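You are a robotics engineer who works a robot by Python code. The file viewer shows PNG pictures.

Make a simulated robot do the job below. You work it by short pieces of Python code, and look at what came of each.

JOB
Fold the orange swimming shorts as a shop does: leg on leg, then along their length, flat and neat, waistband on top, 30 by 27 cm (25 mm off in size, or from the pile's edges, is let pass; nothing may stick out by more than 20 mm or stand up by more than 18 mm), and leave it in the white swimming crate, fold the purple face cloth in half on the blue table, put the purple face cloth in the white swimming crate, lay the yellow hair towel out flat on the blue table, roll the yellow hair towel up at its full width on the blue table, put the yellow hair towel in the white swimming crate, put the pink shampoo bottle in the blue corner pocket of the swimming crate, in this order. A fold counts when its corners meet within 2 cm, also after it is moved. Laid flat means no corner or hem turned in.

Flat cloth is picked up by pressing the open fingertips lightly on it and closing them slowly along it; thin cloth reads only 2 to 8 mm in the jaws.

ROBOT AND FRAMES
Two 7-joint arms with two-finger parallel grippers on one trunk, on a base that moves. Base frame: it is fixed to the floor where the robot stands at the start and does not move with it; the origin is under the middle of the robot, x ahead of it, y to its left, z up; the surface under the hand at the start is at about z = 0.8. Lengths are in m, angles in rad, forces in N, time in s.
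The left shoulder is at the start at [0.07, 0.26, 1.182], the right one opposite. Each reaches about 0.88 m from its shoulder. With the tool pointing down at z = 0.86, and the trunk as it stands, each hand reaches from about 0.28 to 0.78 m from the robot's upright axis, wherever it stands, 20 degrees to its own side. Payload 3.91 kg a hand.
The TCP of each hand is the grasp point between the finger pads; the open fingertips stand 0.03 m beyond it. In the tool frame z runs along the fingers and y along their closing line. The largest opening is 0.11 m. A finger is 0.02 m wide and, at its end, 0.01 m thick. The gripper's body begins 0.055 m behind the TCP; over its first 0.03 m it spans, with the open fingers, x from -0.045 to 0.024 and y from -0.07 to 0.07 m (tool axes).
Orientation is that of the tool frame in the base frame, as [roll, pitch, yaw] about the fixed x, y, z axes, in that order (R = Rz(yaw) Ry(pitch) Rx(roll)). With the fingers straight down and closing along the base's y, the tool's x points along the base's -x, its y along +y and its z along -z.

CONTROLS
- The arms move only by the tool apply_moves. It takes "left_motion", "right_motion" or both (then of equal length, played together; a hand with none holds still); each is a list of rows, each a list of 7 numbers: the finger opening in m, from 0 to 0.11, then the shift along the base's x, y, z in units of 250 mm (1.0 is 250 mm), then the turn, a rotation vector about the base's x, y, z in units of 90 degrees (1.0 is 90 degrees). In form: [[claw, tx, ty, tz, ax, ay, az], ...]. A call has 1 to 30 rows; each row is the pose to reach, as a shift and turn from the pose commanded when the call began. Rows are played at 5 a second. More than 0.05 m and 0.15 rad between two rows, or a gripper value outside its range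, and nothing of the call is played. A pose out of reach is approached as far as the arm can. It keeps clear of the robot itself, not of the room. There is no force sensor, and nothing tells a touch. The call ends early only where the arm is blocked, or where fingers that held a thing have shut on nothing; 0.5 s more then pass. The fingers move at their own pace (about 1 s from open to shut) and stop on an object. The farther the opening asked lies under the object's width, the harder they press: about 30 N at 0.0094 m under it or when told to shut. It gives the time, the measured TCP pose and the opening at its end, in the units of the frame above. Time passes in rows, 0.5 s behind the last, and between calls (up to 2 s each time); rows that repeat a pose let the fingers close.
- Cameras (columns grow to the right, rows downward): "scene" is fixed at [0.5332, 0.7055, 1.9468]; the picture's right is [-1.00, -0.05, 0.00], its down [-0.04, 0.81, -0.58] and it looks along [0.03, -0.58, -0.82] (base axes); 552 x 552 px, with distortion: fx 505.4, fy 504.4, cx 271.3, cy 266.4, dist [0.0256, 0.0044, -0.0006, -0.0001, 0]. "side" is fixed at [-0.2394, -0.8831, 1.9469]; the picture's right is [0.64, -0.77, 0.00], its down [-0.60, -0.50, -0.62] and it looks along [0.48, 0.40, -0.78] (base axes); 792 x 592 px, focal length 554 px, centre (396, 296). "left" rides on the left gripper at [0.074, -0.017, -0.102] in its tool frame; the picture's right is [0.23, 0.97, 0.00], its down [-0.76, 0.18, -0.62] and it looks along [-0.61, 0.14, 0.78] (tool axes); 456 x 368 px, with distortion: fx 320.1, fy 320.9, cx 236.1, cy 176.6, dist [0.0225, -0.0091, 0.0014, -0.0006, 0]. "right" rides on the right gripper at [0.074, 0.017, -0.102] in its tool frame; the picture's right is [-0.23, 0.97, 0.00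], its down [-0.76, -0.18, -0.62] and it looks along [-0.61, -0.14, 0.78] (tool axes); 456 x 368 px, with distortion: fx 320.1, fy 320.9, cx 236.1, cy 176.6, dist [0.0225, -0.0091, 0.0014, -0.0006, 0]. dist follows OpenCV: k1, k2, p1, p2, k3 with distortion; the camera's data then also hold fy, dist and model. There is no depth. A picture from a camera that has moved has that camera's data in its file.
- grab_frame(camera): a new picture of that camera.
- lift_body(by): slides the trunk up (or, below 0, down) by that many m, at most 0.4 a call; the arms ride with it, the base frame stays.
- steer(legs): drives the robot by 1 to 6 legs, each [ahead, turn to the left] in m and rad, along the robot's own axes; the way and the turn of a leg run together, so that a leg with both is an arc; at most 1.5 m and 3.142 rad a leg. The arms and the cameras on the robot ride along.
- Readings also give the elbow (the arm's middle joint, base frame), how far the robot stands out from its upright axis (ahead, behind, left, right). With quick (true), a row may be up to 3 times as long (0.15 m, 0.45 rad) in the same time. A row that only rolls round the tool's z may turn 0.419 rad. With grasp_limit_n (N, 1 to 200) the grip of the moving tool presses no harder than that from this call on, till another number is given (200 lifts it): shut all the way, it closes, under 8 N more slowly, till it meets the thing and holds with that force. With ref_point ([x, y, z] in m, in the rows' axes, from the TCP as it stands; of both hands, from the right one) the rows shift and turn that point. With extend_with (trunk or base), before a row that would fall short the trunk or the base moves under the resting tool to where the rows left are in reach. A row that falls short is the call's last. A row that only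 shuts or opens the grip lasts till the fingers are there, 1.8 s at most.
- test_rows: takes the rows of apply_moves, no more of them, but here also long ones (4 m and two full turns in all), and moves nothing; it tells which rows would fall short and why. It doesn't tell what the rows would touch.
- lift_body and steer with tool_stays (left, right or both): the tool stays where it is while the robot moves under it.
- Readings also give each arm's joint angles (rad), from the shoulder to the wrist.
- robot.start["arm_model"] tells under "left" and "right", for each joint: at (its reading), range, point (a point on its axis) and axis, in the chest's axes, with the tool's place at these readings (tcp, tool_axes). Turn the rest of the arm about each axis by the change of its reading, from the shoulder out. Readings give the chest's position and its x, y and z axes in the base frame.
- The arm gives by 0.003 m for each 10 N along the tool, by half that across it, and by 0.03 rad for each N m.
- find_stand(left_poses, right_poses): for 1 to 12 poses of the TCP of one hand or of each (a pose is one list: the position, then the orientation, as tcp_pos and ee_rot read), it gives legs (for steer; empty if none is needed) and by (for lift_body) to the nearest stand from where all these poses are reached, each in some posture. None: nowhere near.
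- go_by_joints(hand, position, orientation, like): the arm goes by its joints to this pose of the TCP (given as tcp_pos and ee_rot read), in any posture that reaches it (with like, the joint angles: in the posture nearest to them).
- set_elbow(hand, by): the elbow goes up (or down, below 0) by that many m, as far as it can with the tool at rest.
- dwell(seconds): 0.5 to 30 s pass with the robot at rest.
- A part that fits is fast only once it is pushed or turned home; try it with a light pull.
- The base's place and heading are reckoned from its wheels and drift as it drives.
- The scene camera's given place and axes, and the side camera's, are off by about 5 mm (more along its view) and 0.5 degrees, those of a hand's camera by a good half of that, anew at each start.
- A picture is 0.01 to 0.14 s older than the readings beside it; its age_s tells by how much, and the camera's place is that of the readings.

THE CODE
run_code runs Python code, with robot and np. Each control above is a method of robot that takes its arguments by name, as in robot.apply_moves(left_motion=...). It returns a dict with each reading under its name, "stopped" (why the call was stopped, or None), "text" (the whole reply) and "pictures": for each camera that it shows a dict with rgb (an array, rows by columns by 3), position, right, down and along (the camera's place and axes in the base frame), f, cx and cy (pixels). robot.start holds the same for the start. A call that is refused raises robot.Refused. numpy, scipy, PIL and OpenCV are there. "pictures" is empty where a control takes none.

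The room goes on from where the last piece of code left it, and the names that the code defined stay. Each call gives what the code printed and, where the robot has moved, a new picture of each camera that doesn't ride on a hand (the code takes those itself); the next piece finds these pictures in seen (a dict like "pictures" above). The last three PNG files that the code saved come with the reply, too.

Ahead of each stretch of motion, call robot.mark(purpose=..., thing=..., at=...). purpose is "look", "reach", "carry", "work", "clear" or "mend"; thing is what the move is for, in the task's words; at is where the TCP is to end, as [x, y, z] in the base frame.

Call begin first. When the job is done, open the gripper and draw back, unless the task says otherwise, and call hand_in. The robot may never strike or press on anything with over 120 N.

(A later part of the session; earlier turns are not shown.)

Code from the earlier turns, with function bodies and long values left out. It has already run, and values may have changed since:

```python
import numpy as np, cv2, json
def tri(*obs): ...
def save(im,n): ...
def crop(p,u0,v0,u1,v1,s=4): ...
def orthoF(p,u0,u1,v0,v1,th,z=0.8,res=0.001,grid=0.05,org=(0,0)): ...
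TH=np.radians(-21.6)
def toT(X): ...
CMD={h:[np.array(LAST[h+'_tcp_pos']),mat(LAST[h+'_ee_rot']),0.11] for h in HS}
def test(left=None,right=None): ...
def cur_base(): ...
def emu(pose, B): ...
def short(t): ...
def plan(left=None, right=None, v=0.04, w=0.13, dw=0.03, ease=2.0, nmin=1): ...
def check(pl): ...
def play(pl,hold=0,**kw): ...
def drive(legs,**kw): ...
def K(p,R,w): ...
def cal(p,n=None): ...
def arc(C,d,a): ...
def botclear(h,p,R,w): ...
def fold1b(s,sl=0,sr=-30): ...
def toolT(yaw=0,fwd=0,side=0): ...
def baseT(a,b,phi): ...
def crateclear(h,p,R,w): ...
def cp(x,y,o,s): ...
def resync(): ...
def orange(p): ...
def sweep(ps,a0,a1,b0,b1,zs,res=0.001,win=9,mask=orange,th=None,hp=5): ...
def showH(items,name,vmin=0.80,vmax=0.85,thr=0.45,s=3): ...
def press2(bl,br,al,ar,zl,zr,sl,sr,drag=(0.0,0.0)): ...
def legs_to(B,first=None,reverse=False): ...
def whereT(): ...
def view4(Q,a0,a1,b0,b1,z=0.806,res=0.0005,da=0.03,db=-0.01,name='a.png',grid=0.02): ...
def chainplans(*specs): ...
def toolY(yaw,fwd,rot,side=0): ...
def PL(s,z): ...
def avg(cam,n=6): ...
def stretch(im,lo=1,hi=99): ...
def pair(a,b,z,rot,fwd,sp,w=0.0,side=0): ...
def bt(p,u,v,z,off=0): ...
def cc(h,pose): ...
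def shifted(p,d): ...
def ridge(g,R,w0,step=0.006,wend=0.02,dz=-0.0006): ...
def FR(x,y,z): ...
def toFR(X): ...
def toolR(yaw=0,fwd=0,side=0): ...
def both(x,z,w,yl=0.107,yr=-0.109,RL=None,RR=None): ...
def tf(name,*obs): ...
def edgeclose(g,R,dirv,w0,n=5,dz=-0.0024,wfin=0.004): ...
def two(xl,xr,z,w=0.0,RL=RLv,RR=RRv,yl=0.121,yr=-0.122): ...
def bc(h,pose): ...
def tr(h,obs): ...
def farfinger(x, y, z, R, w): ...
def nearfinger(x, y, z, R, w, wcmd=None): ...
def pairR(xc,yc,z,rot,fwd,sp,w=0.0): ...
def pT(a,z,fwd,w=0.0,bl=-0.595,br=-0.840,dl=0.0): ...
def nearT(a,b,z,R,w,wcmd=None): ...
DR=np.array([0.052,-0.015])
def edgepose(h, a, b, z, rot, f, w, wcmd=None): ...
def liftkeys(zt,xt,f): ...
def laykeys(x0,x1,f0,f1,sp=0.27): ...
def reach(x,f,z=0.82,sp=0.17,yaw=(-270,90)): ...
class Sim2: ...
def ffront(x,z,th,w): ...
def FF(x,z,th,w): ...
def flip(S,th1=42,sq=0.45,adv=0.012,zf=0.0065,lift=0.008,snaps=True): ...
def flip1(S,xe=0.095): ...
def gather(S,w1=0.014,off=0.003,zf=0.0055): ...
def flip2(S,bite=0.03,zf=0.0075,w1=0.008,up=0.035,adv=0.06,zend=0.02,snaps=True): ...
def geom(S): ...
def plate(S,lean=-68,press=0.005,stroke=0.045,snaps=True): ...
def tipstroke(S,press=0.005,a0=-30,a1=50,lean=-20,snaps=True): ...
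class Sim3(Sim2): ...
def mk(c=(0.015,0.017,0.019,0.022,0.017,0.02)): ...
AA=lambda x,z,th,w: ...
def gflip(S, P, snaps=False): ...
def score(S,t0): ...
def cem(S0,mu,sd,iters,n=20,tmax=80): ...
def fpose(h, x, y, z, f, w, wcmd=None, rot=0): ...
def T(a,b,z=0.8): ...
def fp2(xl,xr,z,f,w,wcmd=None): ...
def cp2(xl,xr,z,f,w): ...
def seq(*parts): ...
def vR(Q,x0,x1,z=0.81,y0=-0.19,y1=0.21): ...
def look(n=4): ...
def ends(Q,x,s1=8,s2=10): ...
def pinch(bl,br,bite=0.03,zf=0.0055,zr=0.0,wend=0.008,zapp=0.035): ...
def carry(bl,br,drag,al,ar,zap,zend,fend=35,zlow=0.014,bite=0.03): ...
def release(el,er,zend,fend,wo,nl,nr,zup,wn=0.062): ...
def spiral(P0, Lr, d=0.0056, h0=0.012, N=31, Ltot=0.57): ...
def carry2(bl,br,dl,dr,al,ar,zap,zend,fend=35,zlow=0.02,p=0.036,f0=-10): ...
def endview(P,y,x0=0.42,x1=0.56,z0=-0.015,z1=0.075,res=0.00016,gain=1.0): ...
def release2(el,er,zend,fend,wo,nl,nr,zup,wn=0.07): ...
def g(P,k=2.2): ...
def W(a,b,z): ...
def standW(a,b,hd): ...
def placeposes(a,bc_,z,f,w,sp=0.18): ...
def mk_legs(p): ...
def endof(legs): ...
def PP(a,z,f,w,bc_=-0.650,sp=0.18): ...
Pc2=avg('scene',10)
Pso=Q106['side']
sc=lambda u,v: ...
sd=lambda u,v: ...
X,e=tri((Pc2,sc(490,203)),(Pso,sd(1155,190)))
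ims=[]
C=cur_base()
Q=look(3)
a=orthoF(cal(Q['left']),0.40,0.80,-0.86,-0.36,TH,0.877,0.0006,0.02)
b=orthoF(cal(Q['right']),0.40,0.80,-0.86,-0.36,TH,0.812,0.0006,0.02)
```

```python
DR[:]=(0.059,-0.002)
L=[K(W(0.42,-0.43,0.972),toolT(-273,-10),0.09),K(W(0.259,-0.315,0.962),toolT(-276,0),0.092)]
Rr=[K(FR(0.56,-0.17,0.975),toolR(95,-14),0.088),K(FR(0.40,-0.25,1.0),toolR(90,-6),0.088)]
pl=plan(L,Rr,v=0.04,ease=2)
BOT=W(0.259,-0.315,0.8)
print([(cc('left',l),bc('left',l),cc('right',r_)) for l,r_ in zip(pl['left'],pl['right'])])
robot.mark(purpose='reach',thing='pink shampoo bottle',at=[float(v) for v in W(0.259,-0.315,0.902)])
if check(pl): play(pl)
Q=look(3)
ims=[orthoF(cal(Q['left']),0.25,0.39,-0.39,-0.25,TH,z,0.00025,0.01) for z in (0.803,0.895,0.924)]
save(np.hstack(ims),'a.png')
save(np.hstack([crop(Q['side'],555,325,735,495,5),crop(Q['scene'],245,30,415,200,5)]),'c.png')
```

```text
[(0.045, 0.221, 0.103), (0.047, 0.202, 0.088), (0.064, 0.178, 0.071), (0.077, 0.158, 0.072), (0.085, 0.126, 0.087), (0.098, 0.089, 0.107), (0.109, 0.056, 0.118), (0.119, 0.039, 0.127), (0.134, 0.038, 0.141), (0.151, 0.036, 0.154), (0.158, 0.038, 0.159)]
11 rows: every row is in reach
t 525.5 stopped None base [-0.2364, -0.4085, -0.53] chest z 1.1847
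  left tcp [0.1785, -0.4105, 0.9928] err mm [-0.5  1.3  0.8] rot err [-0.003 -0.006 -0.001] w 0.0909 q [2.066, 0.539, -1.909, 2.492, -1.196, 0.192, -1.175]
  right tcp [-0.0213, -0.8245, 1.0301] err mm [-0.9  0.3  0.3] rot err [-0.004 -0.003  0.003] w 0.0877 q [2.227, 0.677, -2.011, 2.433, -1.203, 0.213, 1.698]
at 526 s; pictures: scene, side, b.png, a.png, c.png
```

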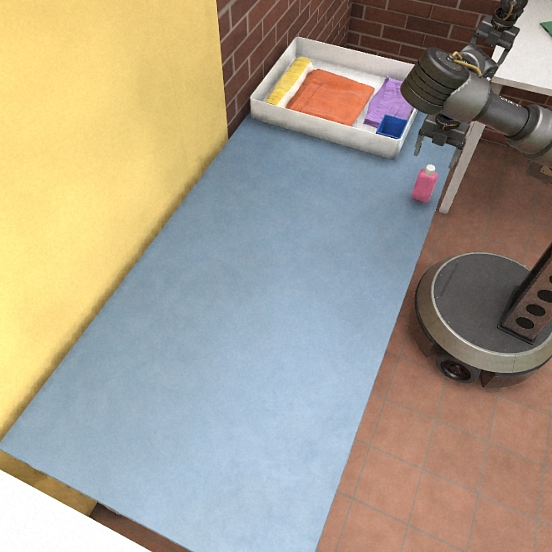

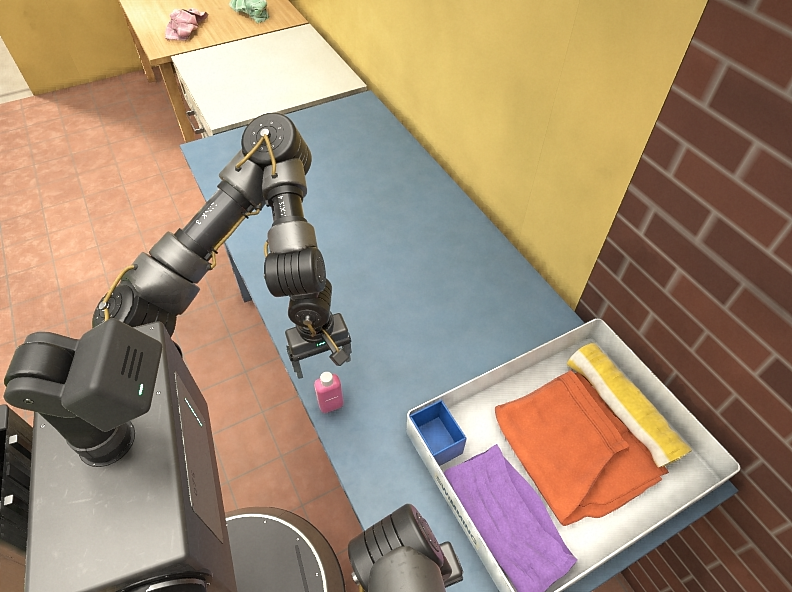

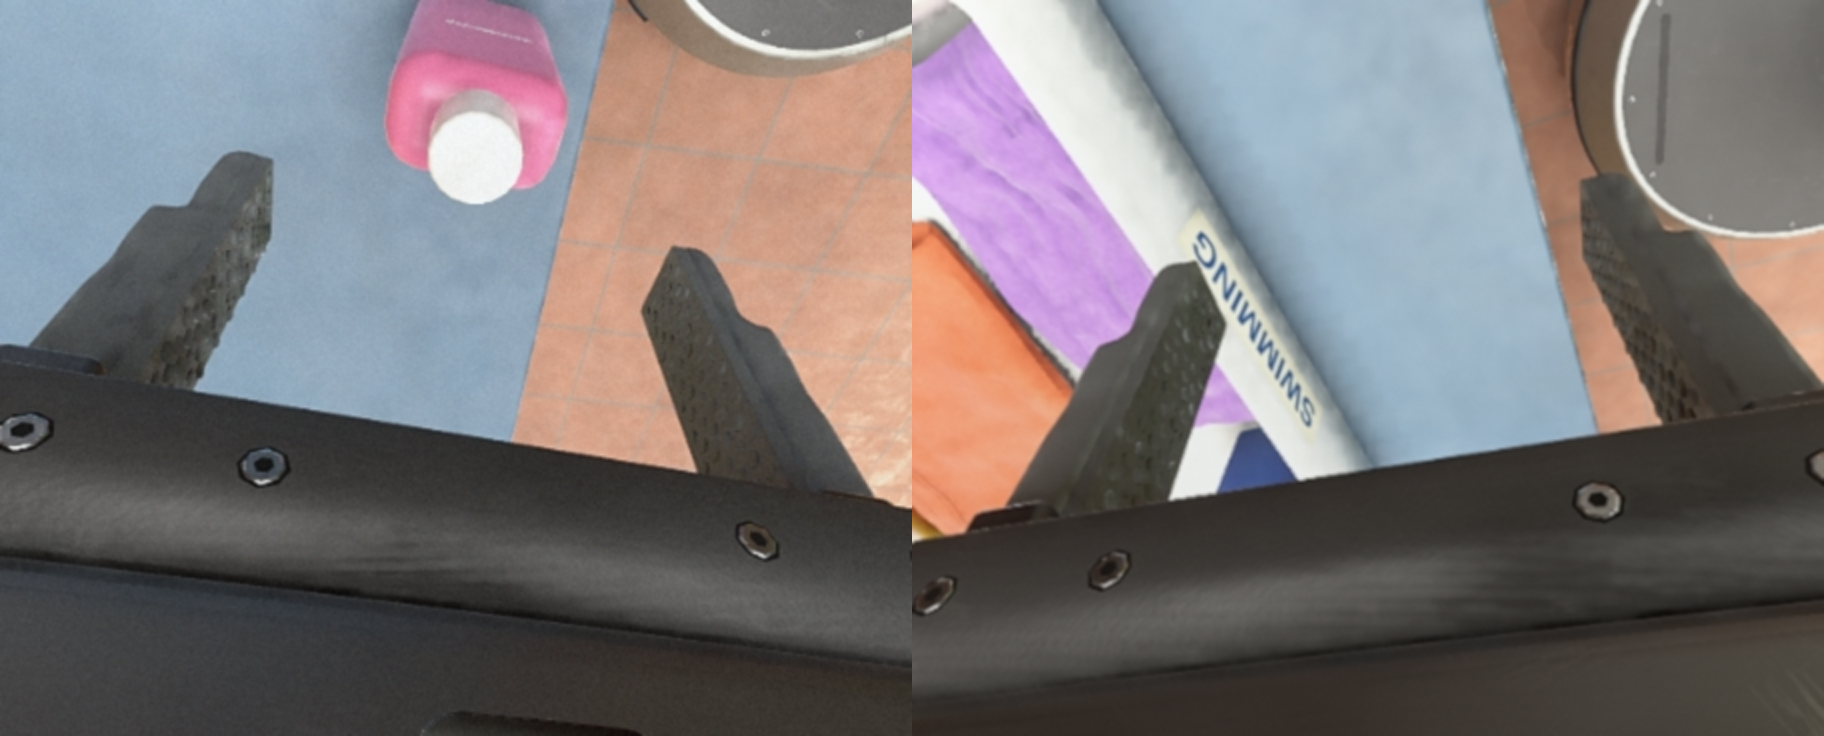

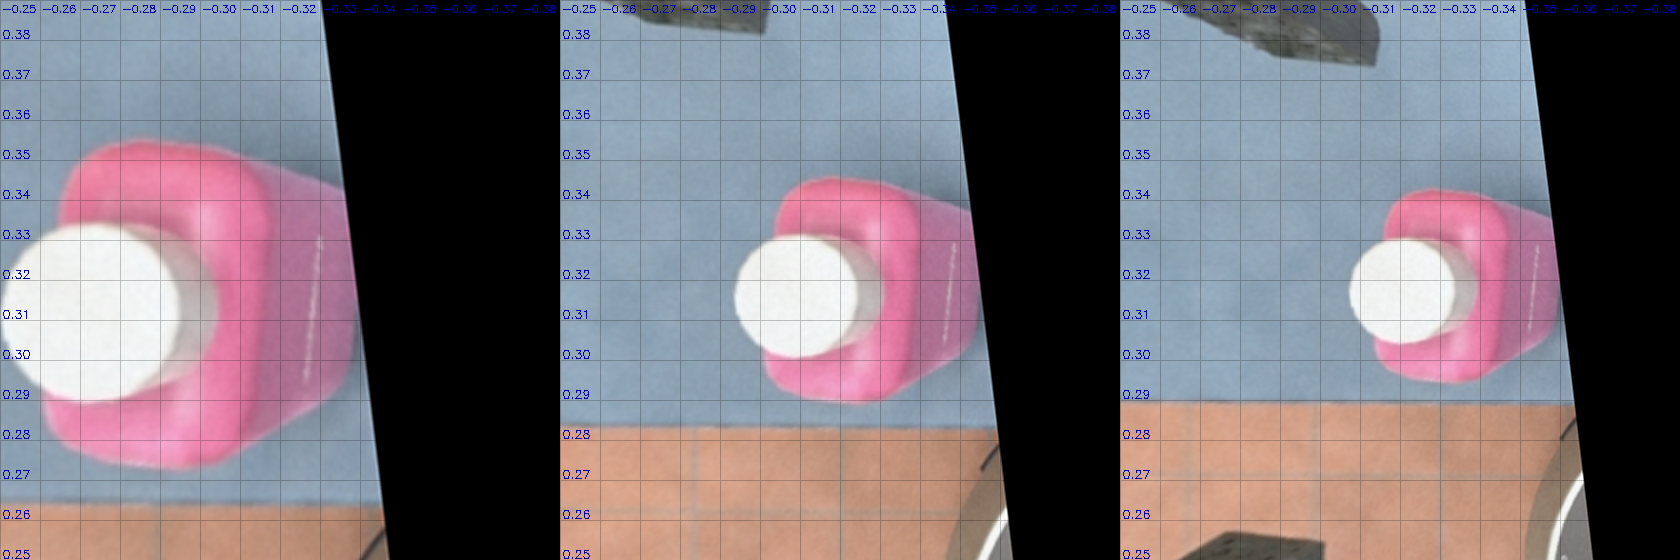

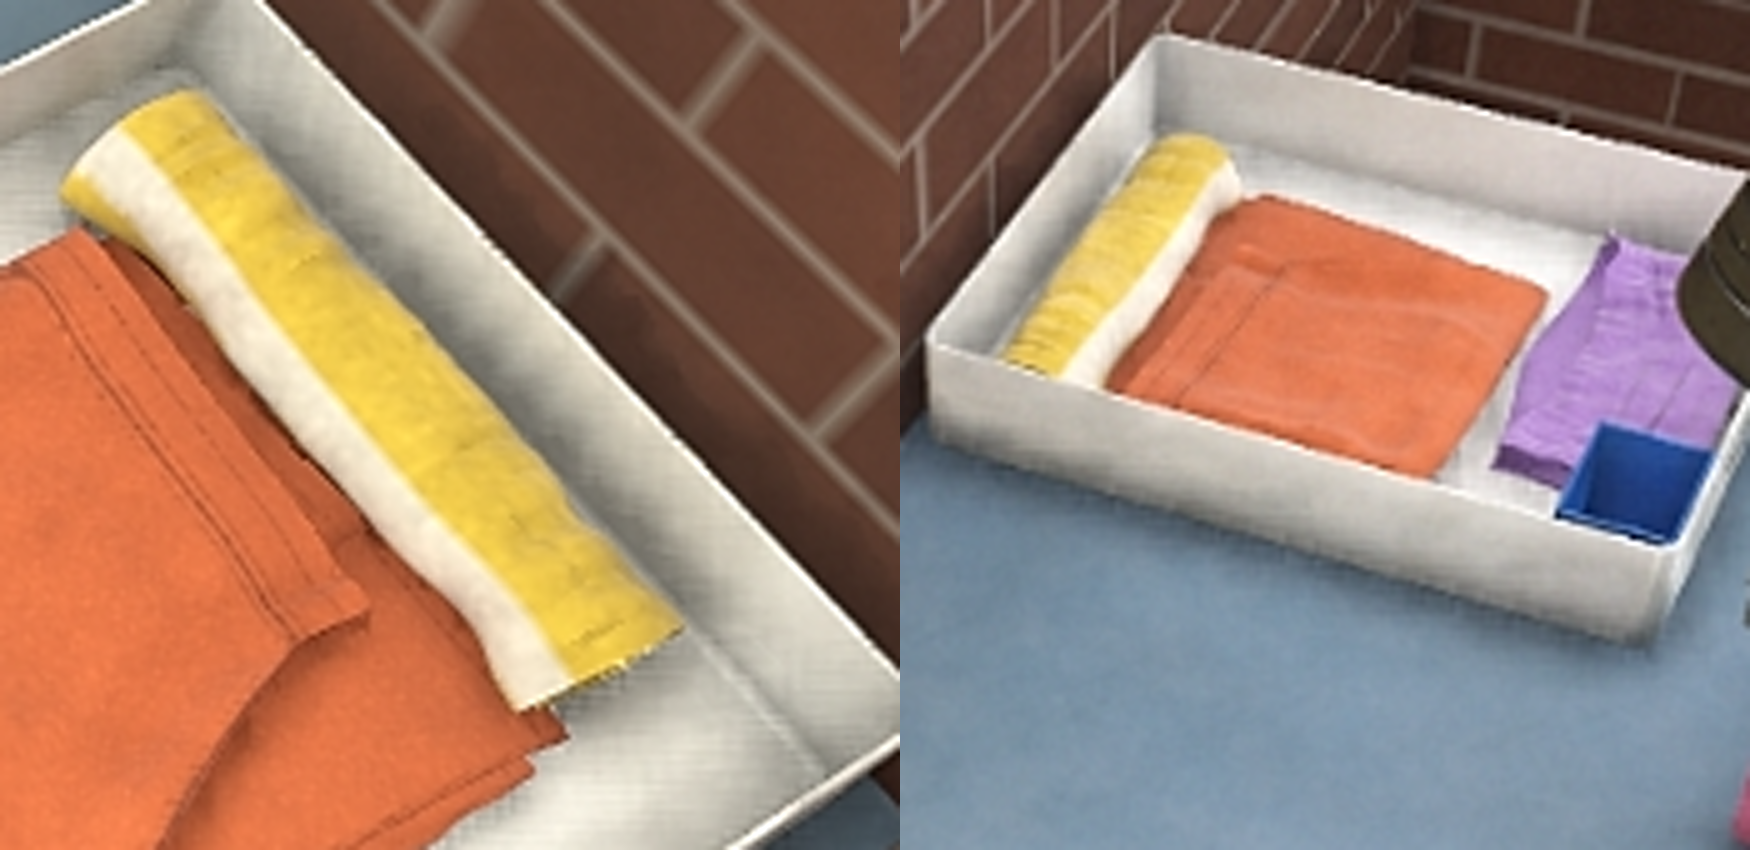

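```python
Rb=toolT(-275,0); ab,bb=0.3175,-0.3205
pl=plan([K(T(ab,bb,0.93),Rb,0.084),K(T(ab,bb,0.876),Rb,0.072)],None,v=0.02,ease=1.5)
robot.mark(purpose='reach',thing='pink shampoo bottle',at=[float(v) for v in pl['left'][-1][0]])
if check(pl) and play(pl):
    play({'left':[K(T(ab,bb,0.876),Rb,0.0)]},grasp_limit_n=14)
Q=look(2)
```

```text
6 rows: every row is in reach
t 527.1 stopped None base [-0.2364, -0.4085, -0.53] chest z 1.1842
  left tcp [0.177, -0.4143, 0.9064] err mm [-0.2  0.6  0.4] rot err [0.003 0.001 0.002] w 0.0729 q [1.838, 0.485, -2.014, 2.431, -1.187, -0.077, -1.194]
  right tcp [-0.0211, -0.8245, 1.03] err mm [-0.7  0.3  0.2] rot err [-0.004 -0.002  0.003] w 0.0877 q [2.229, 0.675, -2.009, 2.431, -1.203, 0.216, 1.698]
t 528.7 stopped None base [-0.2364, -0.4085, -0.53] chest z 1.1842
  left tcp [0.177, -0.4146, 0.9061] err mm [-0.2  0.3  0.1] rot err [0.003 0.001 0.002] w 0.0541 q [1.836, 0.485, -2.012, 2.431, -1.189, -0.077, -1.192]
  right tcp [-0.0209, -0.8245, 1.0299] err mm [-0.5  0.3  0.1] rot err [-0.004 -0.002  0.003] w 0.0877 q [2.229, 0.675, -2.009, 2.431, -1.203, 0.216, 1.698]
at 529 s; pictures: scene, side, b.png
```

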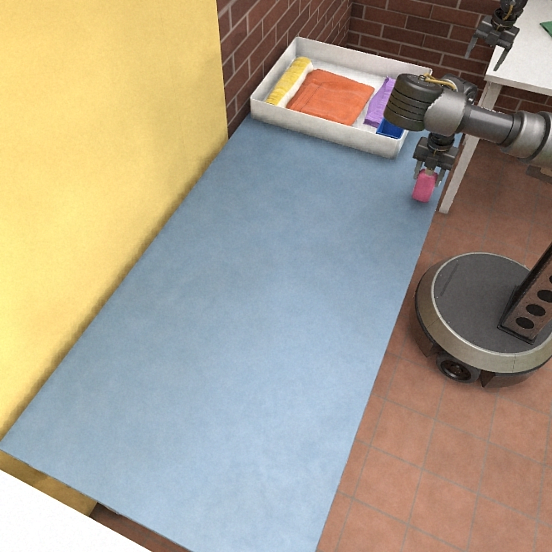

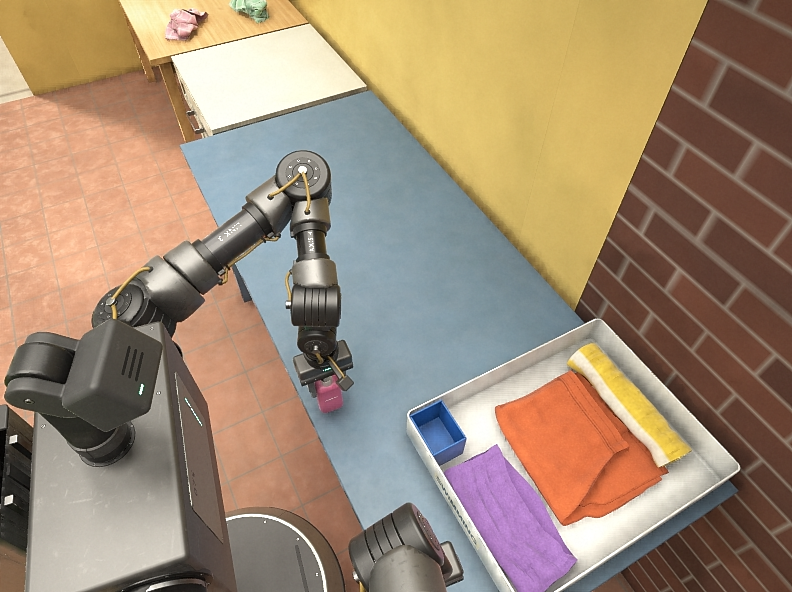

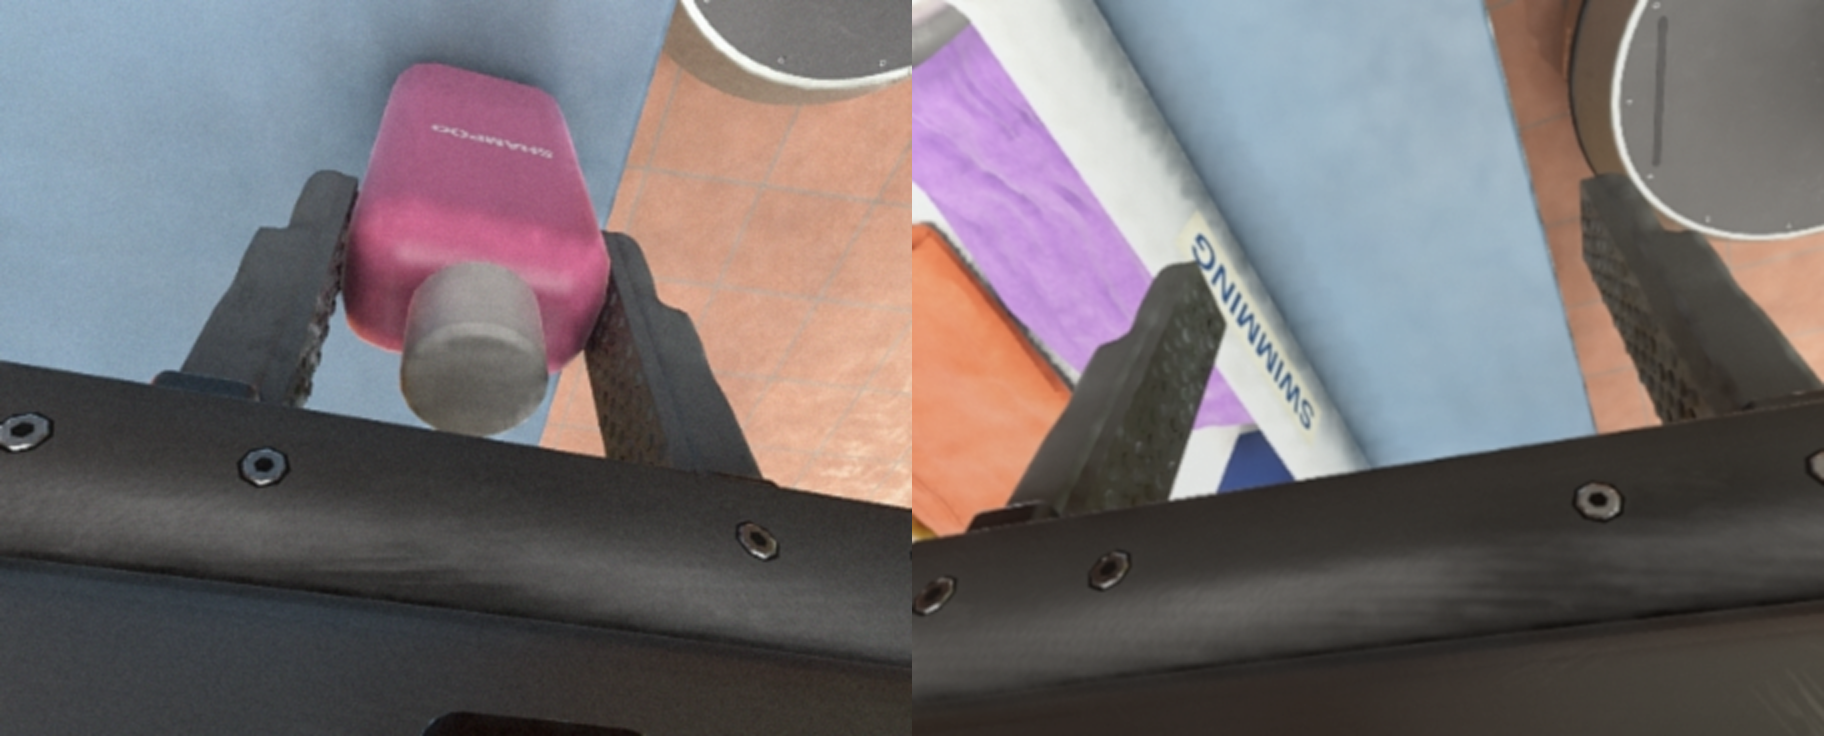

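```python
Rp=toolT(-270,0); ap,bp=0.477,-0.508
ks=[K(T(ab+0.004,bb-0.004,0.925),Rb,0),K(T(0.365,-0.378,0.978),toolT(-273.5,0),0),K(T(0.455,-0.484,0.982),toolT(-270.5,0),0),K(T(ap,bp,0.968),Rp,0)]
pl=plan(ks,None,v=0.03,ease=2)
print([(round(toT(p[0])[0]-DR[0],3),round(toT(p[0])[1],3),round(p[0][2]-0.03-0.0755,3)) for p in pl['left']])
robot.mark(purpose='carry',thing='pink shampoo bottle',at=[float(v) for v in T(ap,bp,0.914)])
if check(pl): play(pl)
Q=look(3)
ims=[orthoF(cal(Q['left']),0.41,0.55,-0.58,-0.43,TH,z,0.00025,0.01) for z in (0.809,0.876,0.893)]
save(np.hstack(ims),'a.png')
save(np.hstack([crop(Q['side'],390,350,490,470,7),crop(Q['scene'],355,60,435,165,8)]),'c.png')
```

```text
[(np.float64(0.259), np.float64(-0.321), np.float64(0.808)), (np.float64(0.26), np.float64(-0.322), np.float64(0.829)), (np.float64(0.264), np.float64(-0.327), np.float64(0.857)), (np.float64(0.276), np.float64(-0.341), np.float64(0.879)), (np.float64(0.291), np.float64(-0.359), np.float64(0.895)), (np.float64(0.308), np.float64(-0.38), np.float64(0.903)), (np.float64(0.326), np.float64(-0.402), np.float64(0.904)), (np.float64(0.345), np.float64(-0.424), np.float64(0.905)), (np.float64(0.363), np.float64(-0.446), np.float64(0.906)), (np.float64(0.382), np.float64(-0.468), np.float64(0.906)), (np.float64(0.401), np.float64(-0.489), np.float64(0.905)), (np.float64(0.414), np.float64(-0.503), np.float64(0.896)), (np.float64(0.418), np.float64(-0.508), np.float64(0.892))]
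13 rows: every row is in reach
STOPPED t: 531.2
left_tcp_pos: [0.2186, -0.5441, 1.0112]
left_ee_rot: [3.142, 0.003, -1.988]
left_width: 0.0351
left_joint angles: [2.035, 0.278, -1.904, 1.979, -1.215, 0.333, -1.34]
left_elbow: [0.284, -0.322, 1.342]
right_tcp_pos: [-0.0209, -0.8245, 1.0299]
right_ee_rot: [-3.033, -0.002, -2.098]
right_width: 0.0877
right_joint angles: [2.229, 0.674, -2.009, 2.431, -1.203, 0.216, 1.7]
right_elbow: [-0.197, -0.979, 1.365]
left joints allow a turn about the tool's z of: [1.745, -4.363]
trunk travel left (down, up): [-0.694, 0.246]
robot x, y, heading: [-0.2364, -0.4085, -0.53]
stands out: [0.52, 0.28, 0.4, 0.55]
chest position: [-0.2365, -0.4057, 1.184]
chest axes: [[0.8618, -0.5072, -0.0004], [0.5072, 0.8618, 0.0004], [0.0001, -0.0005, 1.0]]
stopped in row 9 (left hand): the held thing left the tool; the commanded pose is now the measured one
t 531.2 stopped stopped in row 9 (left hand): the held thing left the tool; the commanded pose is now the measured one base [-0.2364, -0.4085, -0.53] chest z 1.184
  left tcp [0.2186, -0.5441, 1.0112] err mm [-37.9 103.8  13.2] rot err [ 0.003 -0.002 -0.04 ] w 0.0351 q [2.035, 0.278, -1.904, 1.979, -1.215, 0.333, -1.34]
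  right tcp [-0.0209, -0.8245, 1.0299] err mm [-0.5  0.3  0.1] rot err [-0.004 -0.002  0.003] w 0.0877 q [2.229, 0.674, -2.009, 2.431, -1.203, 0.216, 1.7]
at 533 s; pictures: scene, side, b.png, a.png, c.png
```

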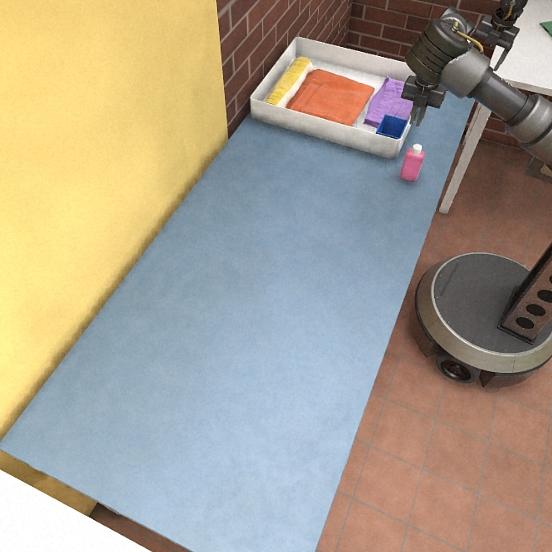

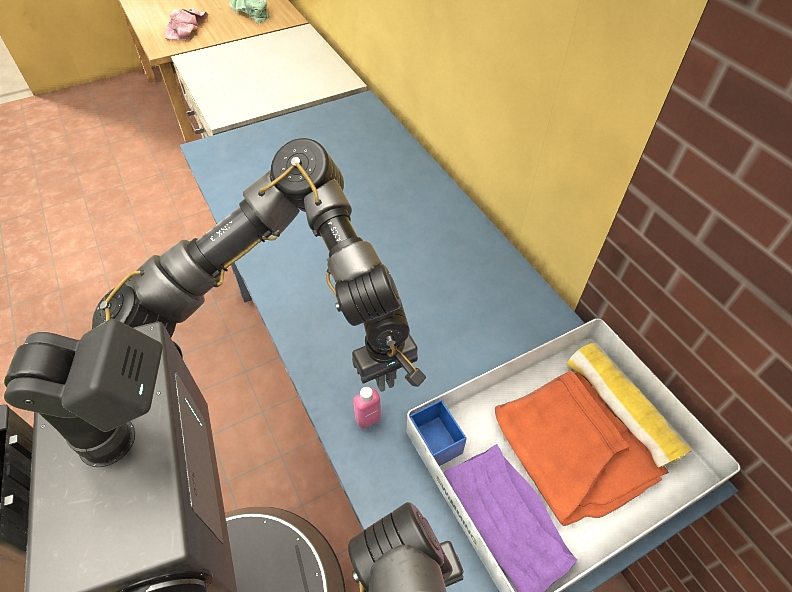

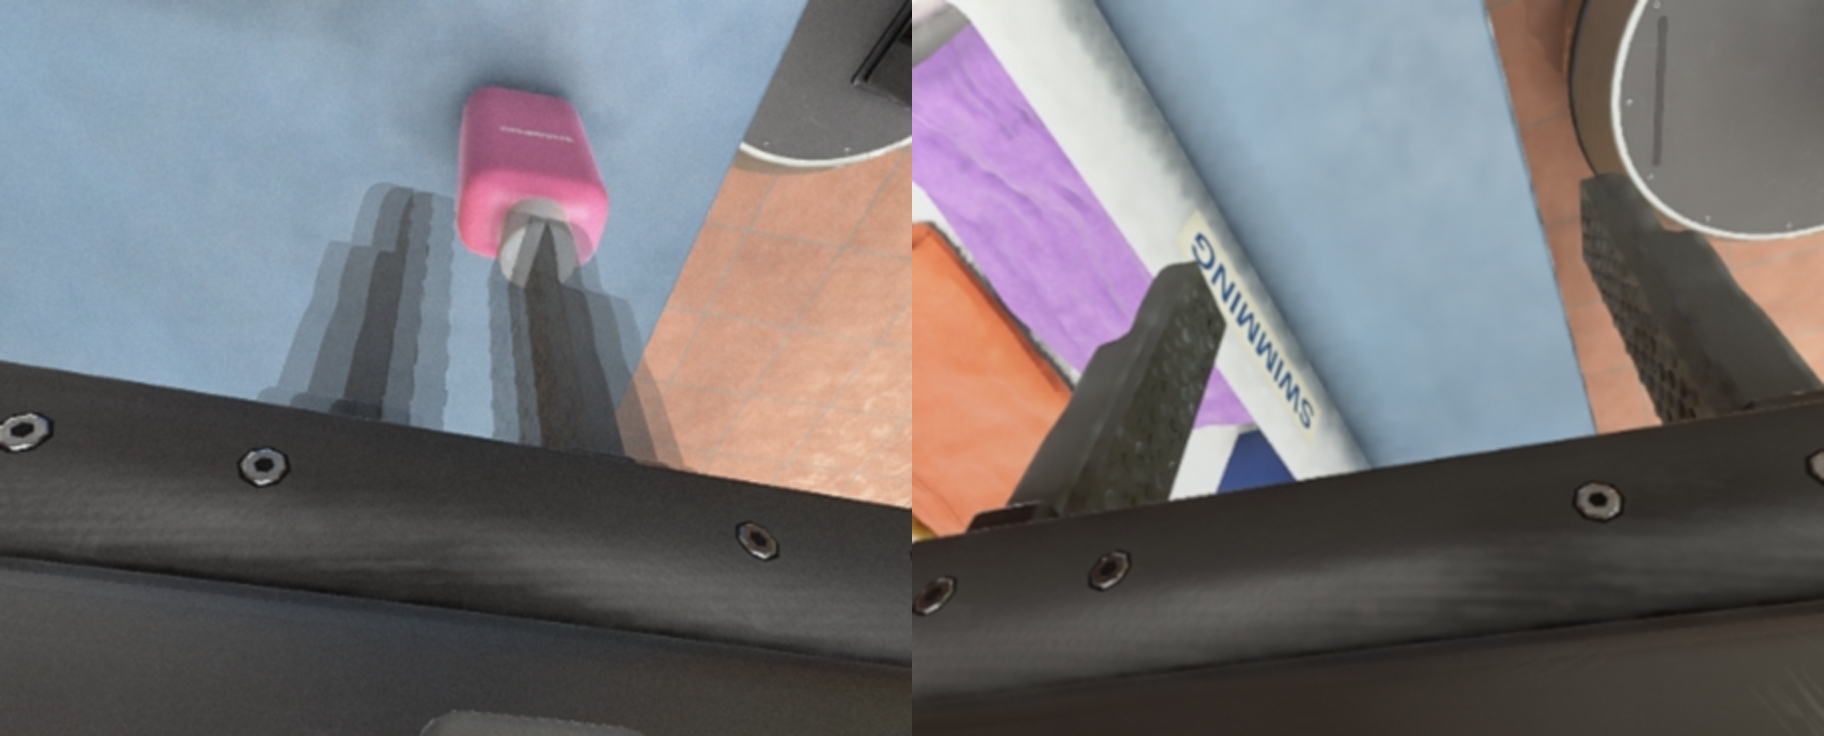

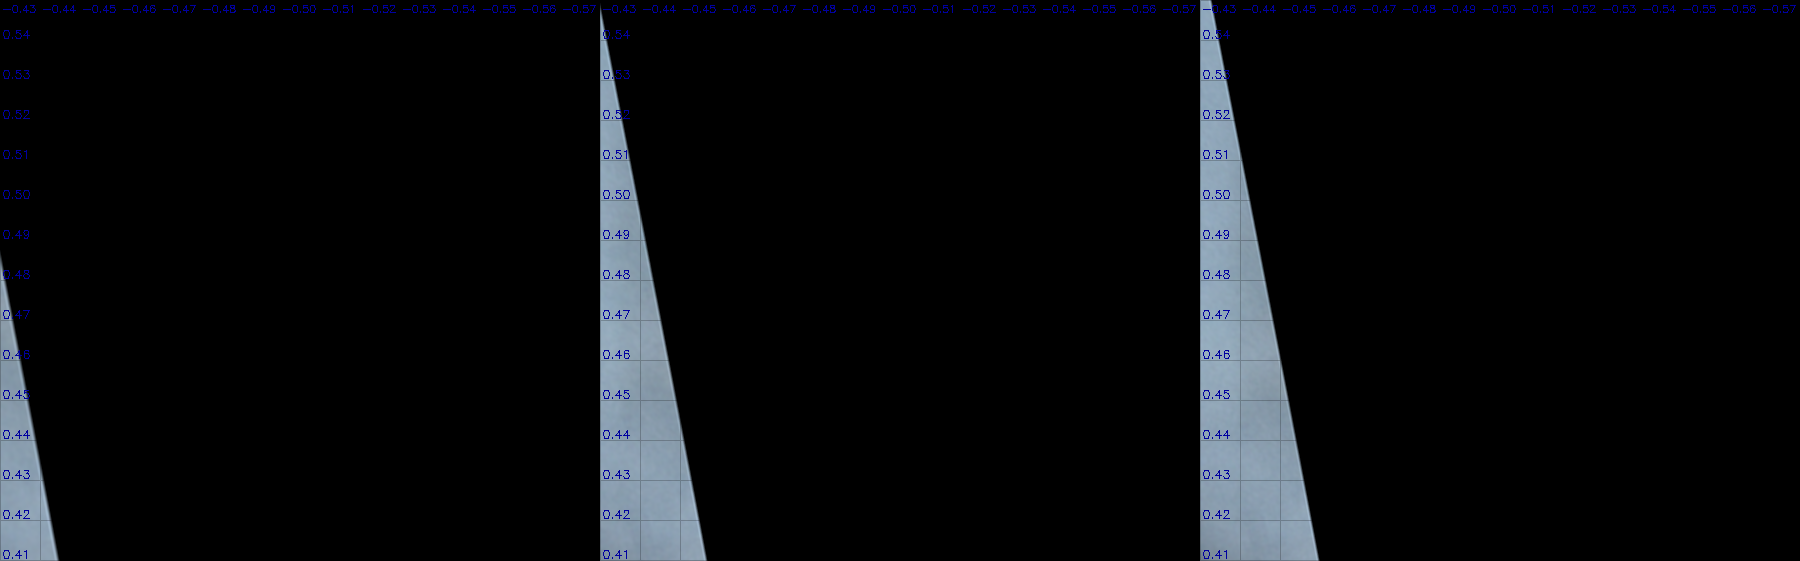

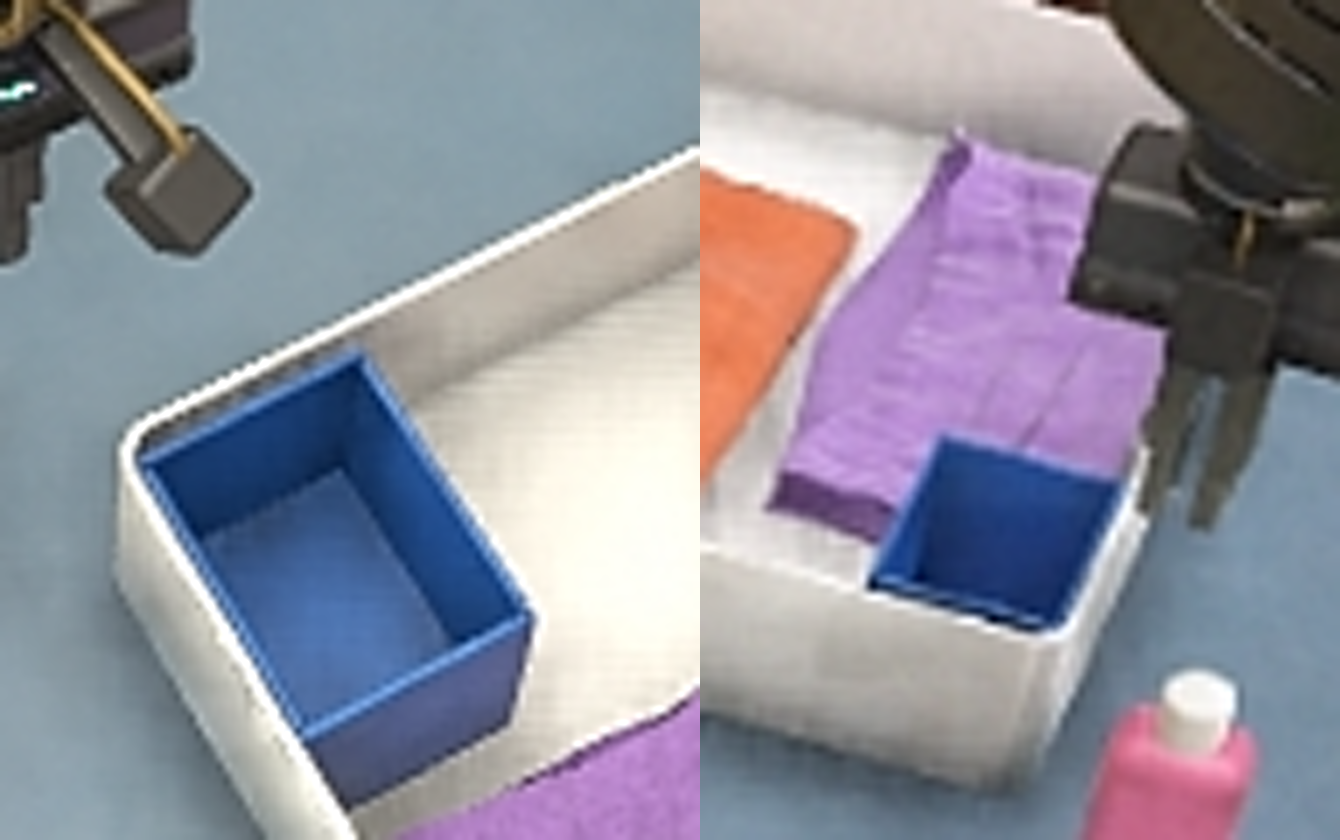

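```python
Q=look(4); print(CMD['left'][0],CMD['left'][2],toT(CMD['left'][0]))
ims=[orthoF(cal(Q['left']),0.30,0.44,-0.45,-0.31,TH,z,0.00025,0.01) for z in (0.803,0.895,0.924)]
save(np.hstack(ims),'a.png')
save(np.hstack([crop(Q['side'],342,380,392,435,16),crop(Q['scene'],388,135,438,190,16)]),'c.png')
```

```text
[ 0.219 -0.544  1.011] 0.0 [ 0.404 -0.425  1.011]
at 533 s; pictures: b.png, a.png, c.png
```

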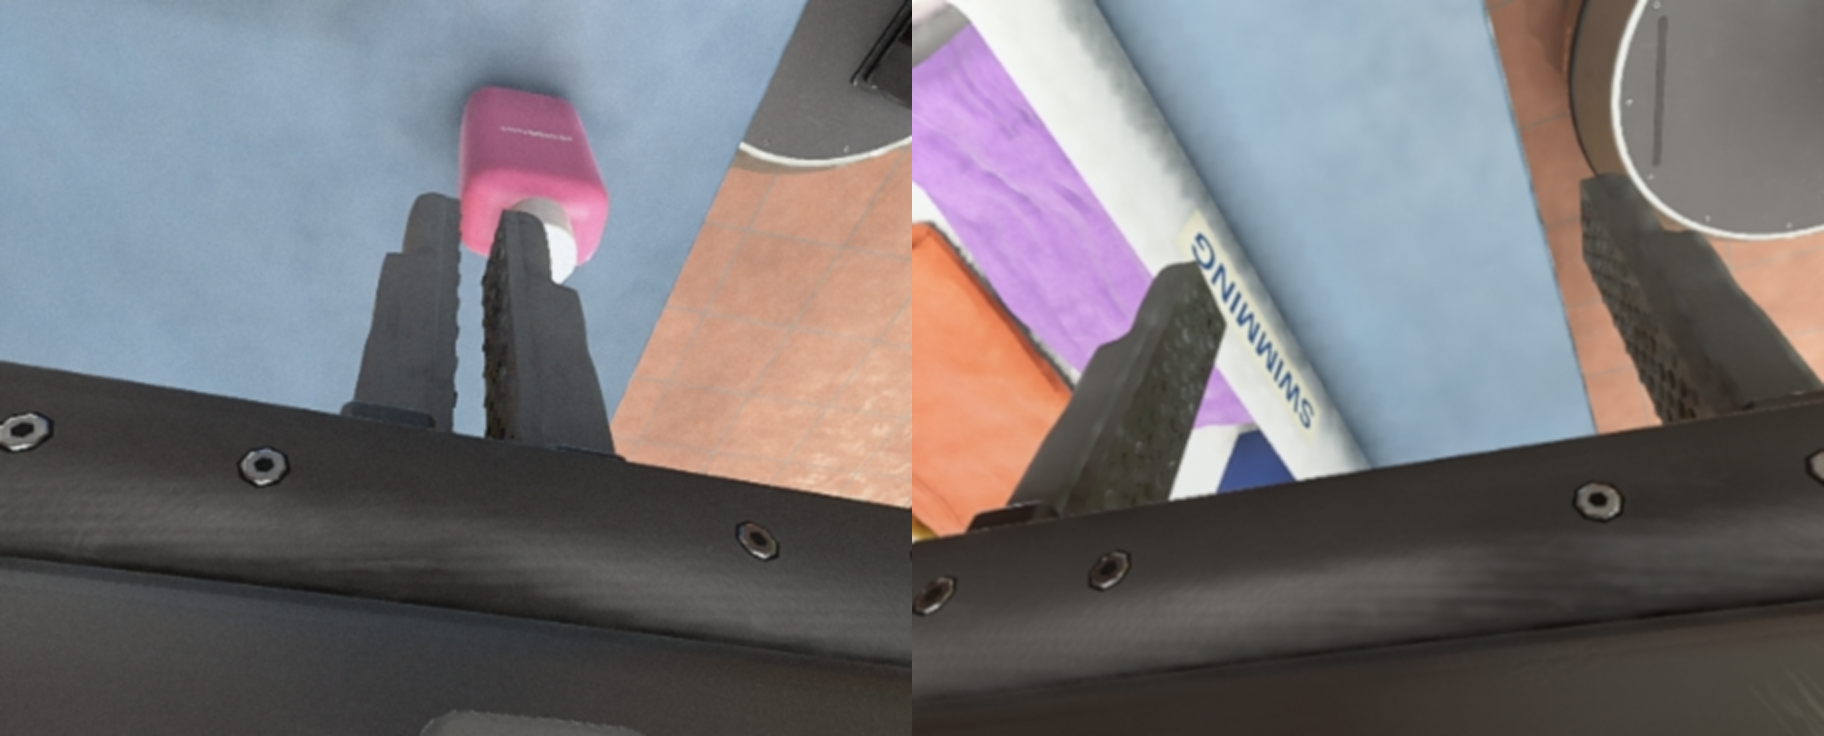

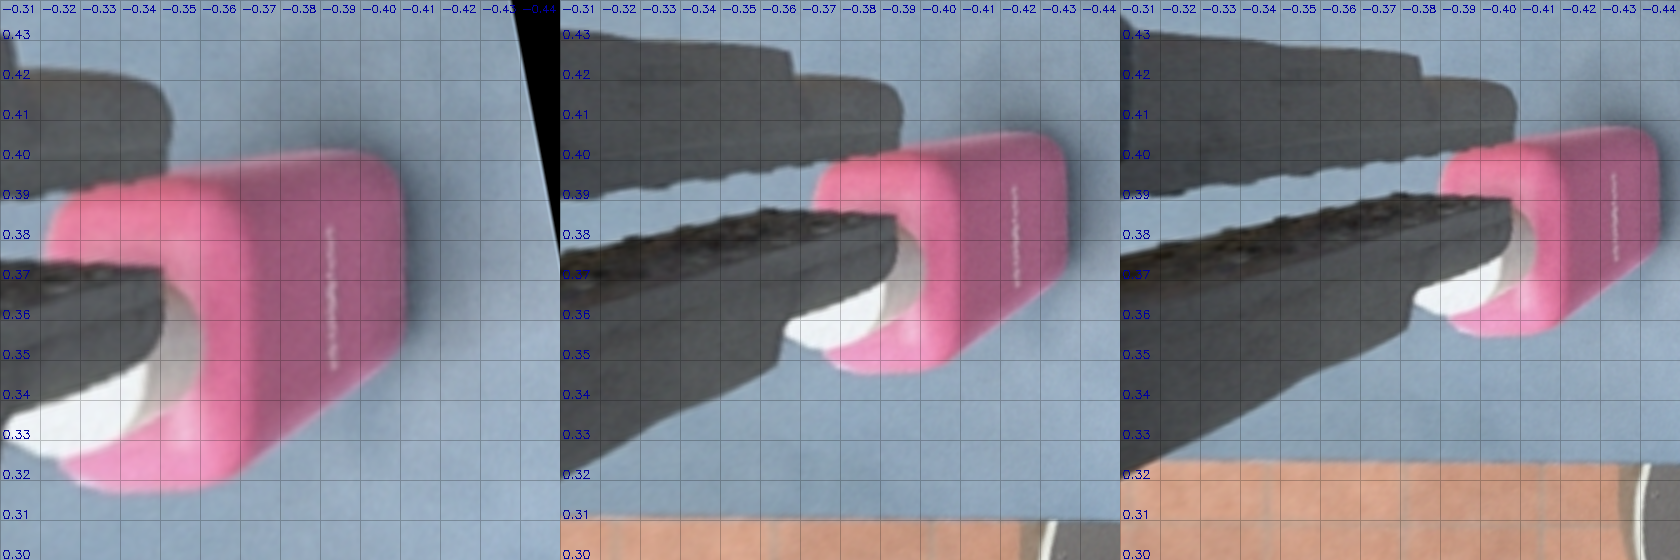

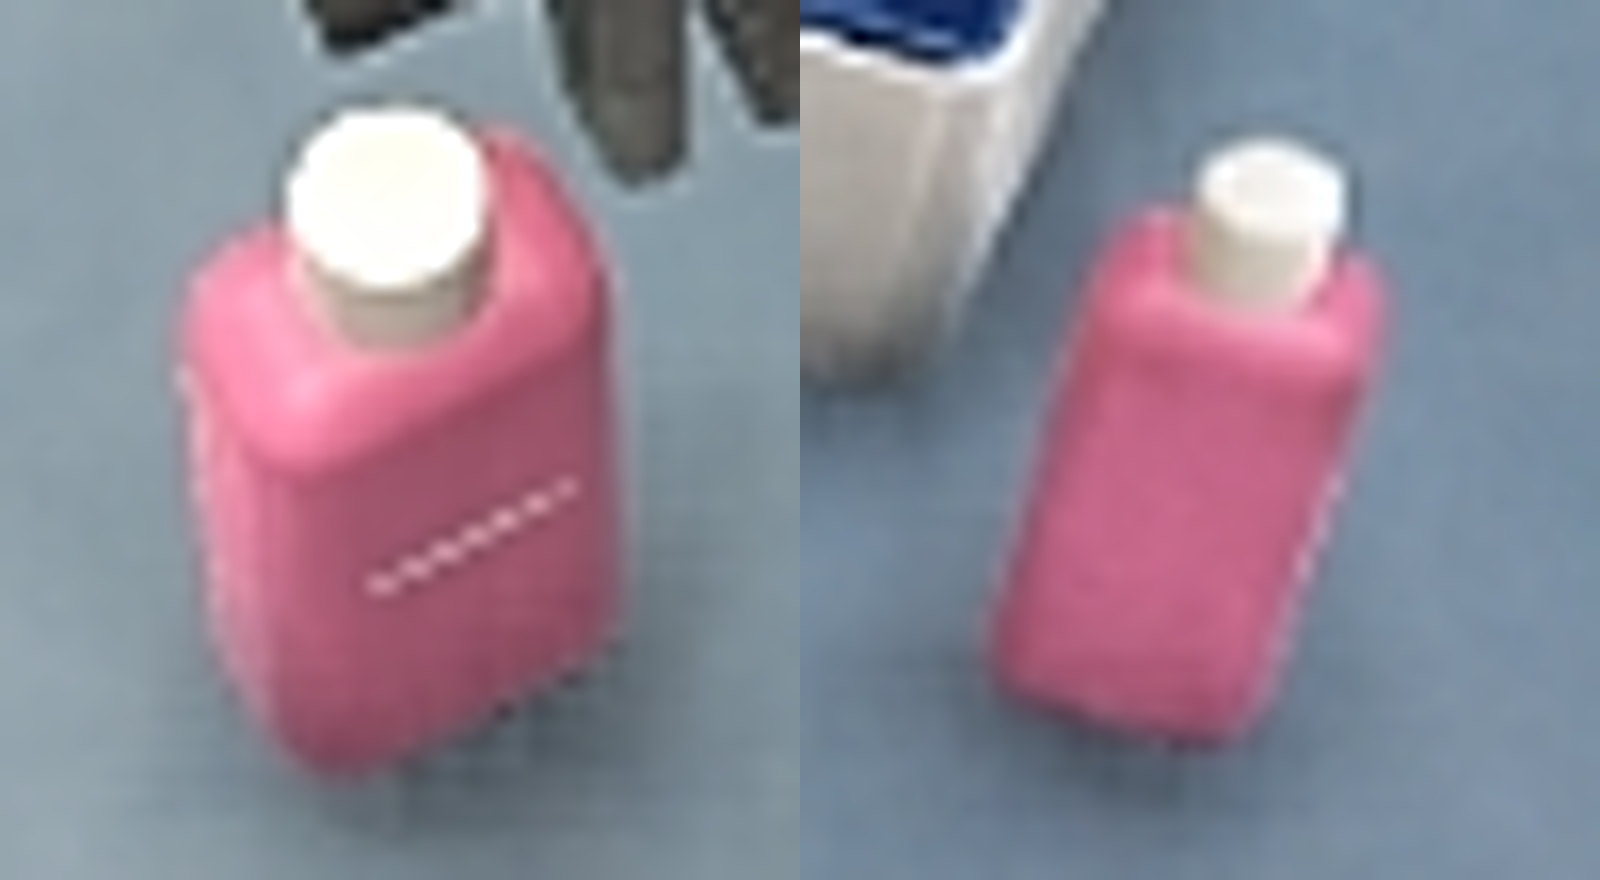

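```python
Rb=toolT(-178.5,0); ab,bb=0.3745,-0.3915
pl=plan([K(T(0.385,-0.404,0.972),toolT(-222,0),0.05),K(T(ab,bb,0.945),Rb,0.068)],None,v=0.02,w=0.28,ease=1.5)
BOT=T(ab,bb,0.8)
print([(cc('left',l),bc('left',l)) for l in pl['left']])
robot.mark(purpose='mend',thing='pink shampoo bottle',at=[float(v) for v in T(ab,bb,0.88)])
if check(pl):
    try: play(pl,grasp_limit_n=200)
    except robot.Refused as e: print('refused',e)
Q=look(3)
ims=[orthoF(cal(Q['left']),0.30,0.44,-0.46,-0.32,TH,z,0.00025,0.01) for z in (0.803,0.895,0.924)]
save(np.hstack(ims),'a.png')
```

```text
[(0.107, 0.054), (0.108, 0.053), (0.11, 0.05), (0.113, 0.046), (0.11, 0.041), (0.102, 0.032), (0.09, 0.022), (0.086, 0.018)]
8 rows: every row is in reach
refused row 2 steps farther than a row can; nothing moved
at 533 s; pictures: scene, side, b.png, a.png
```

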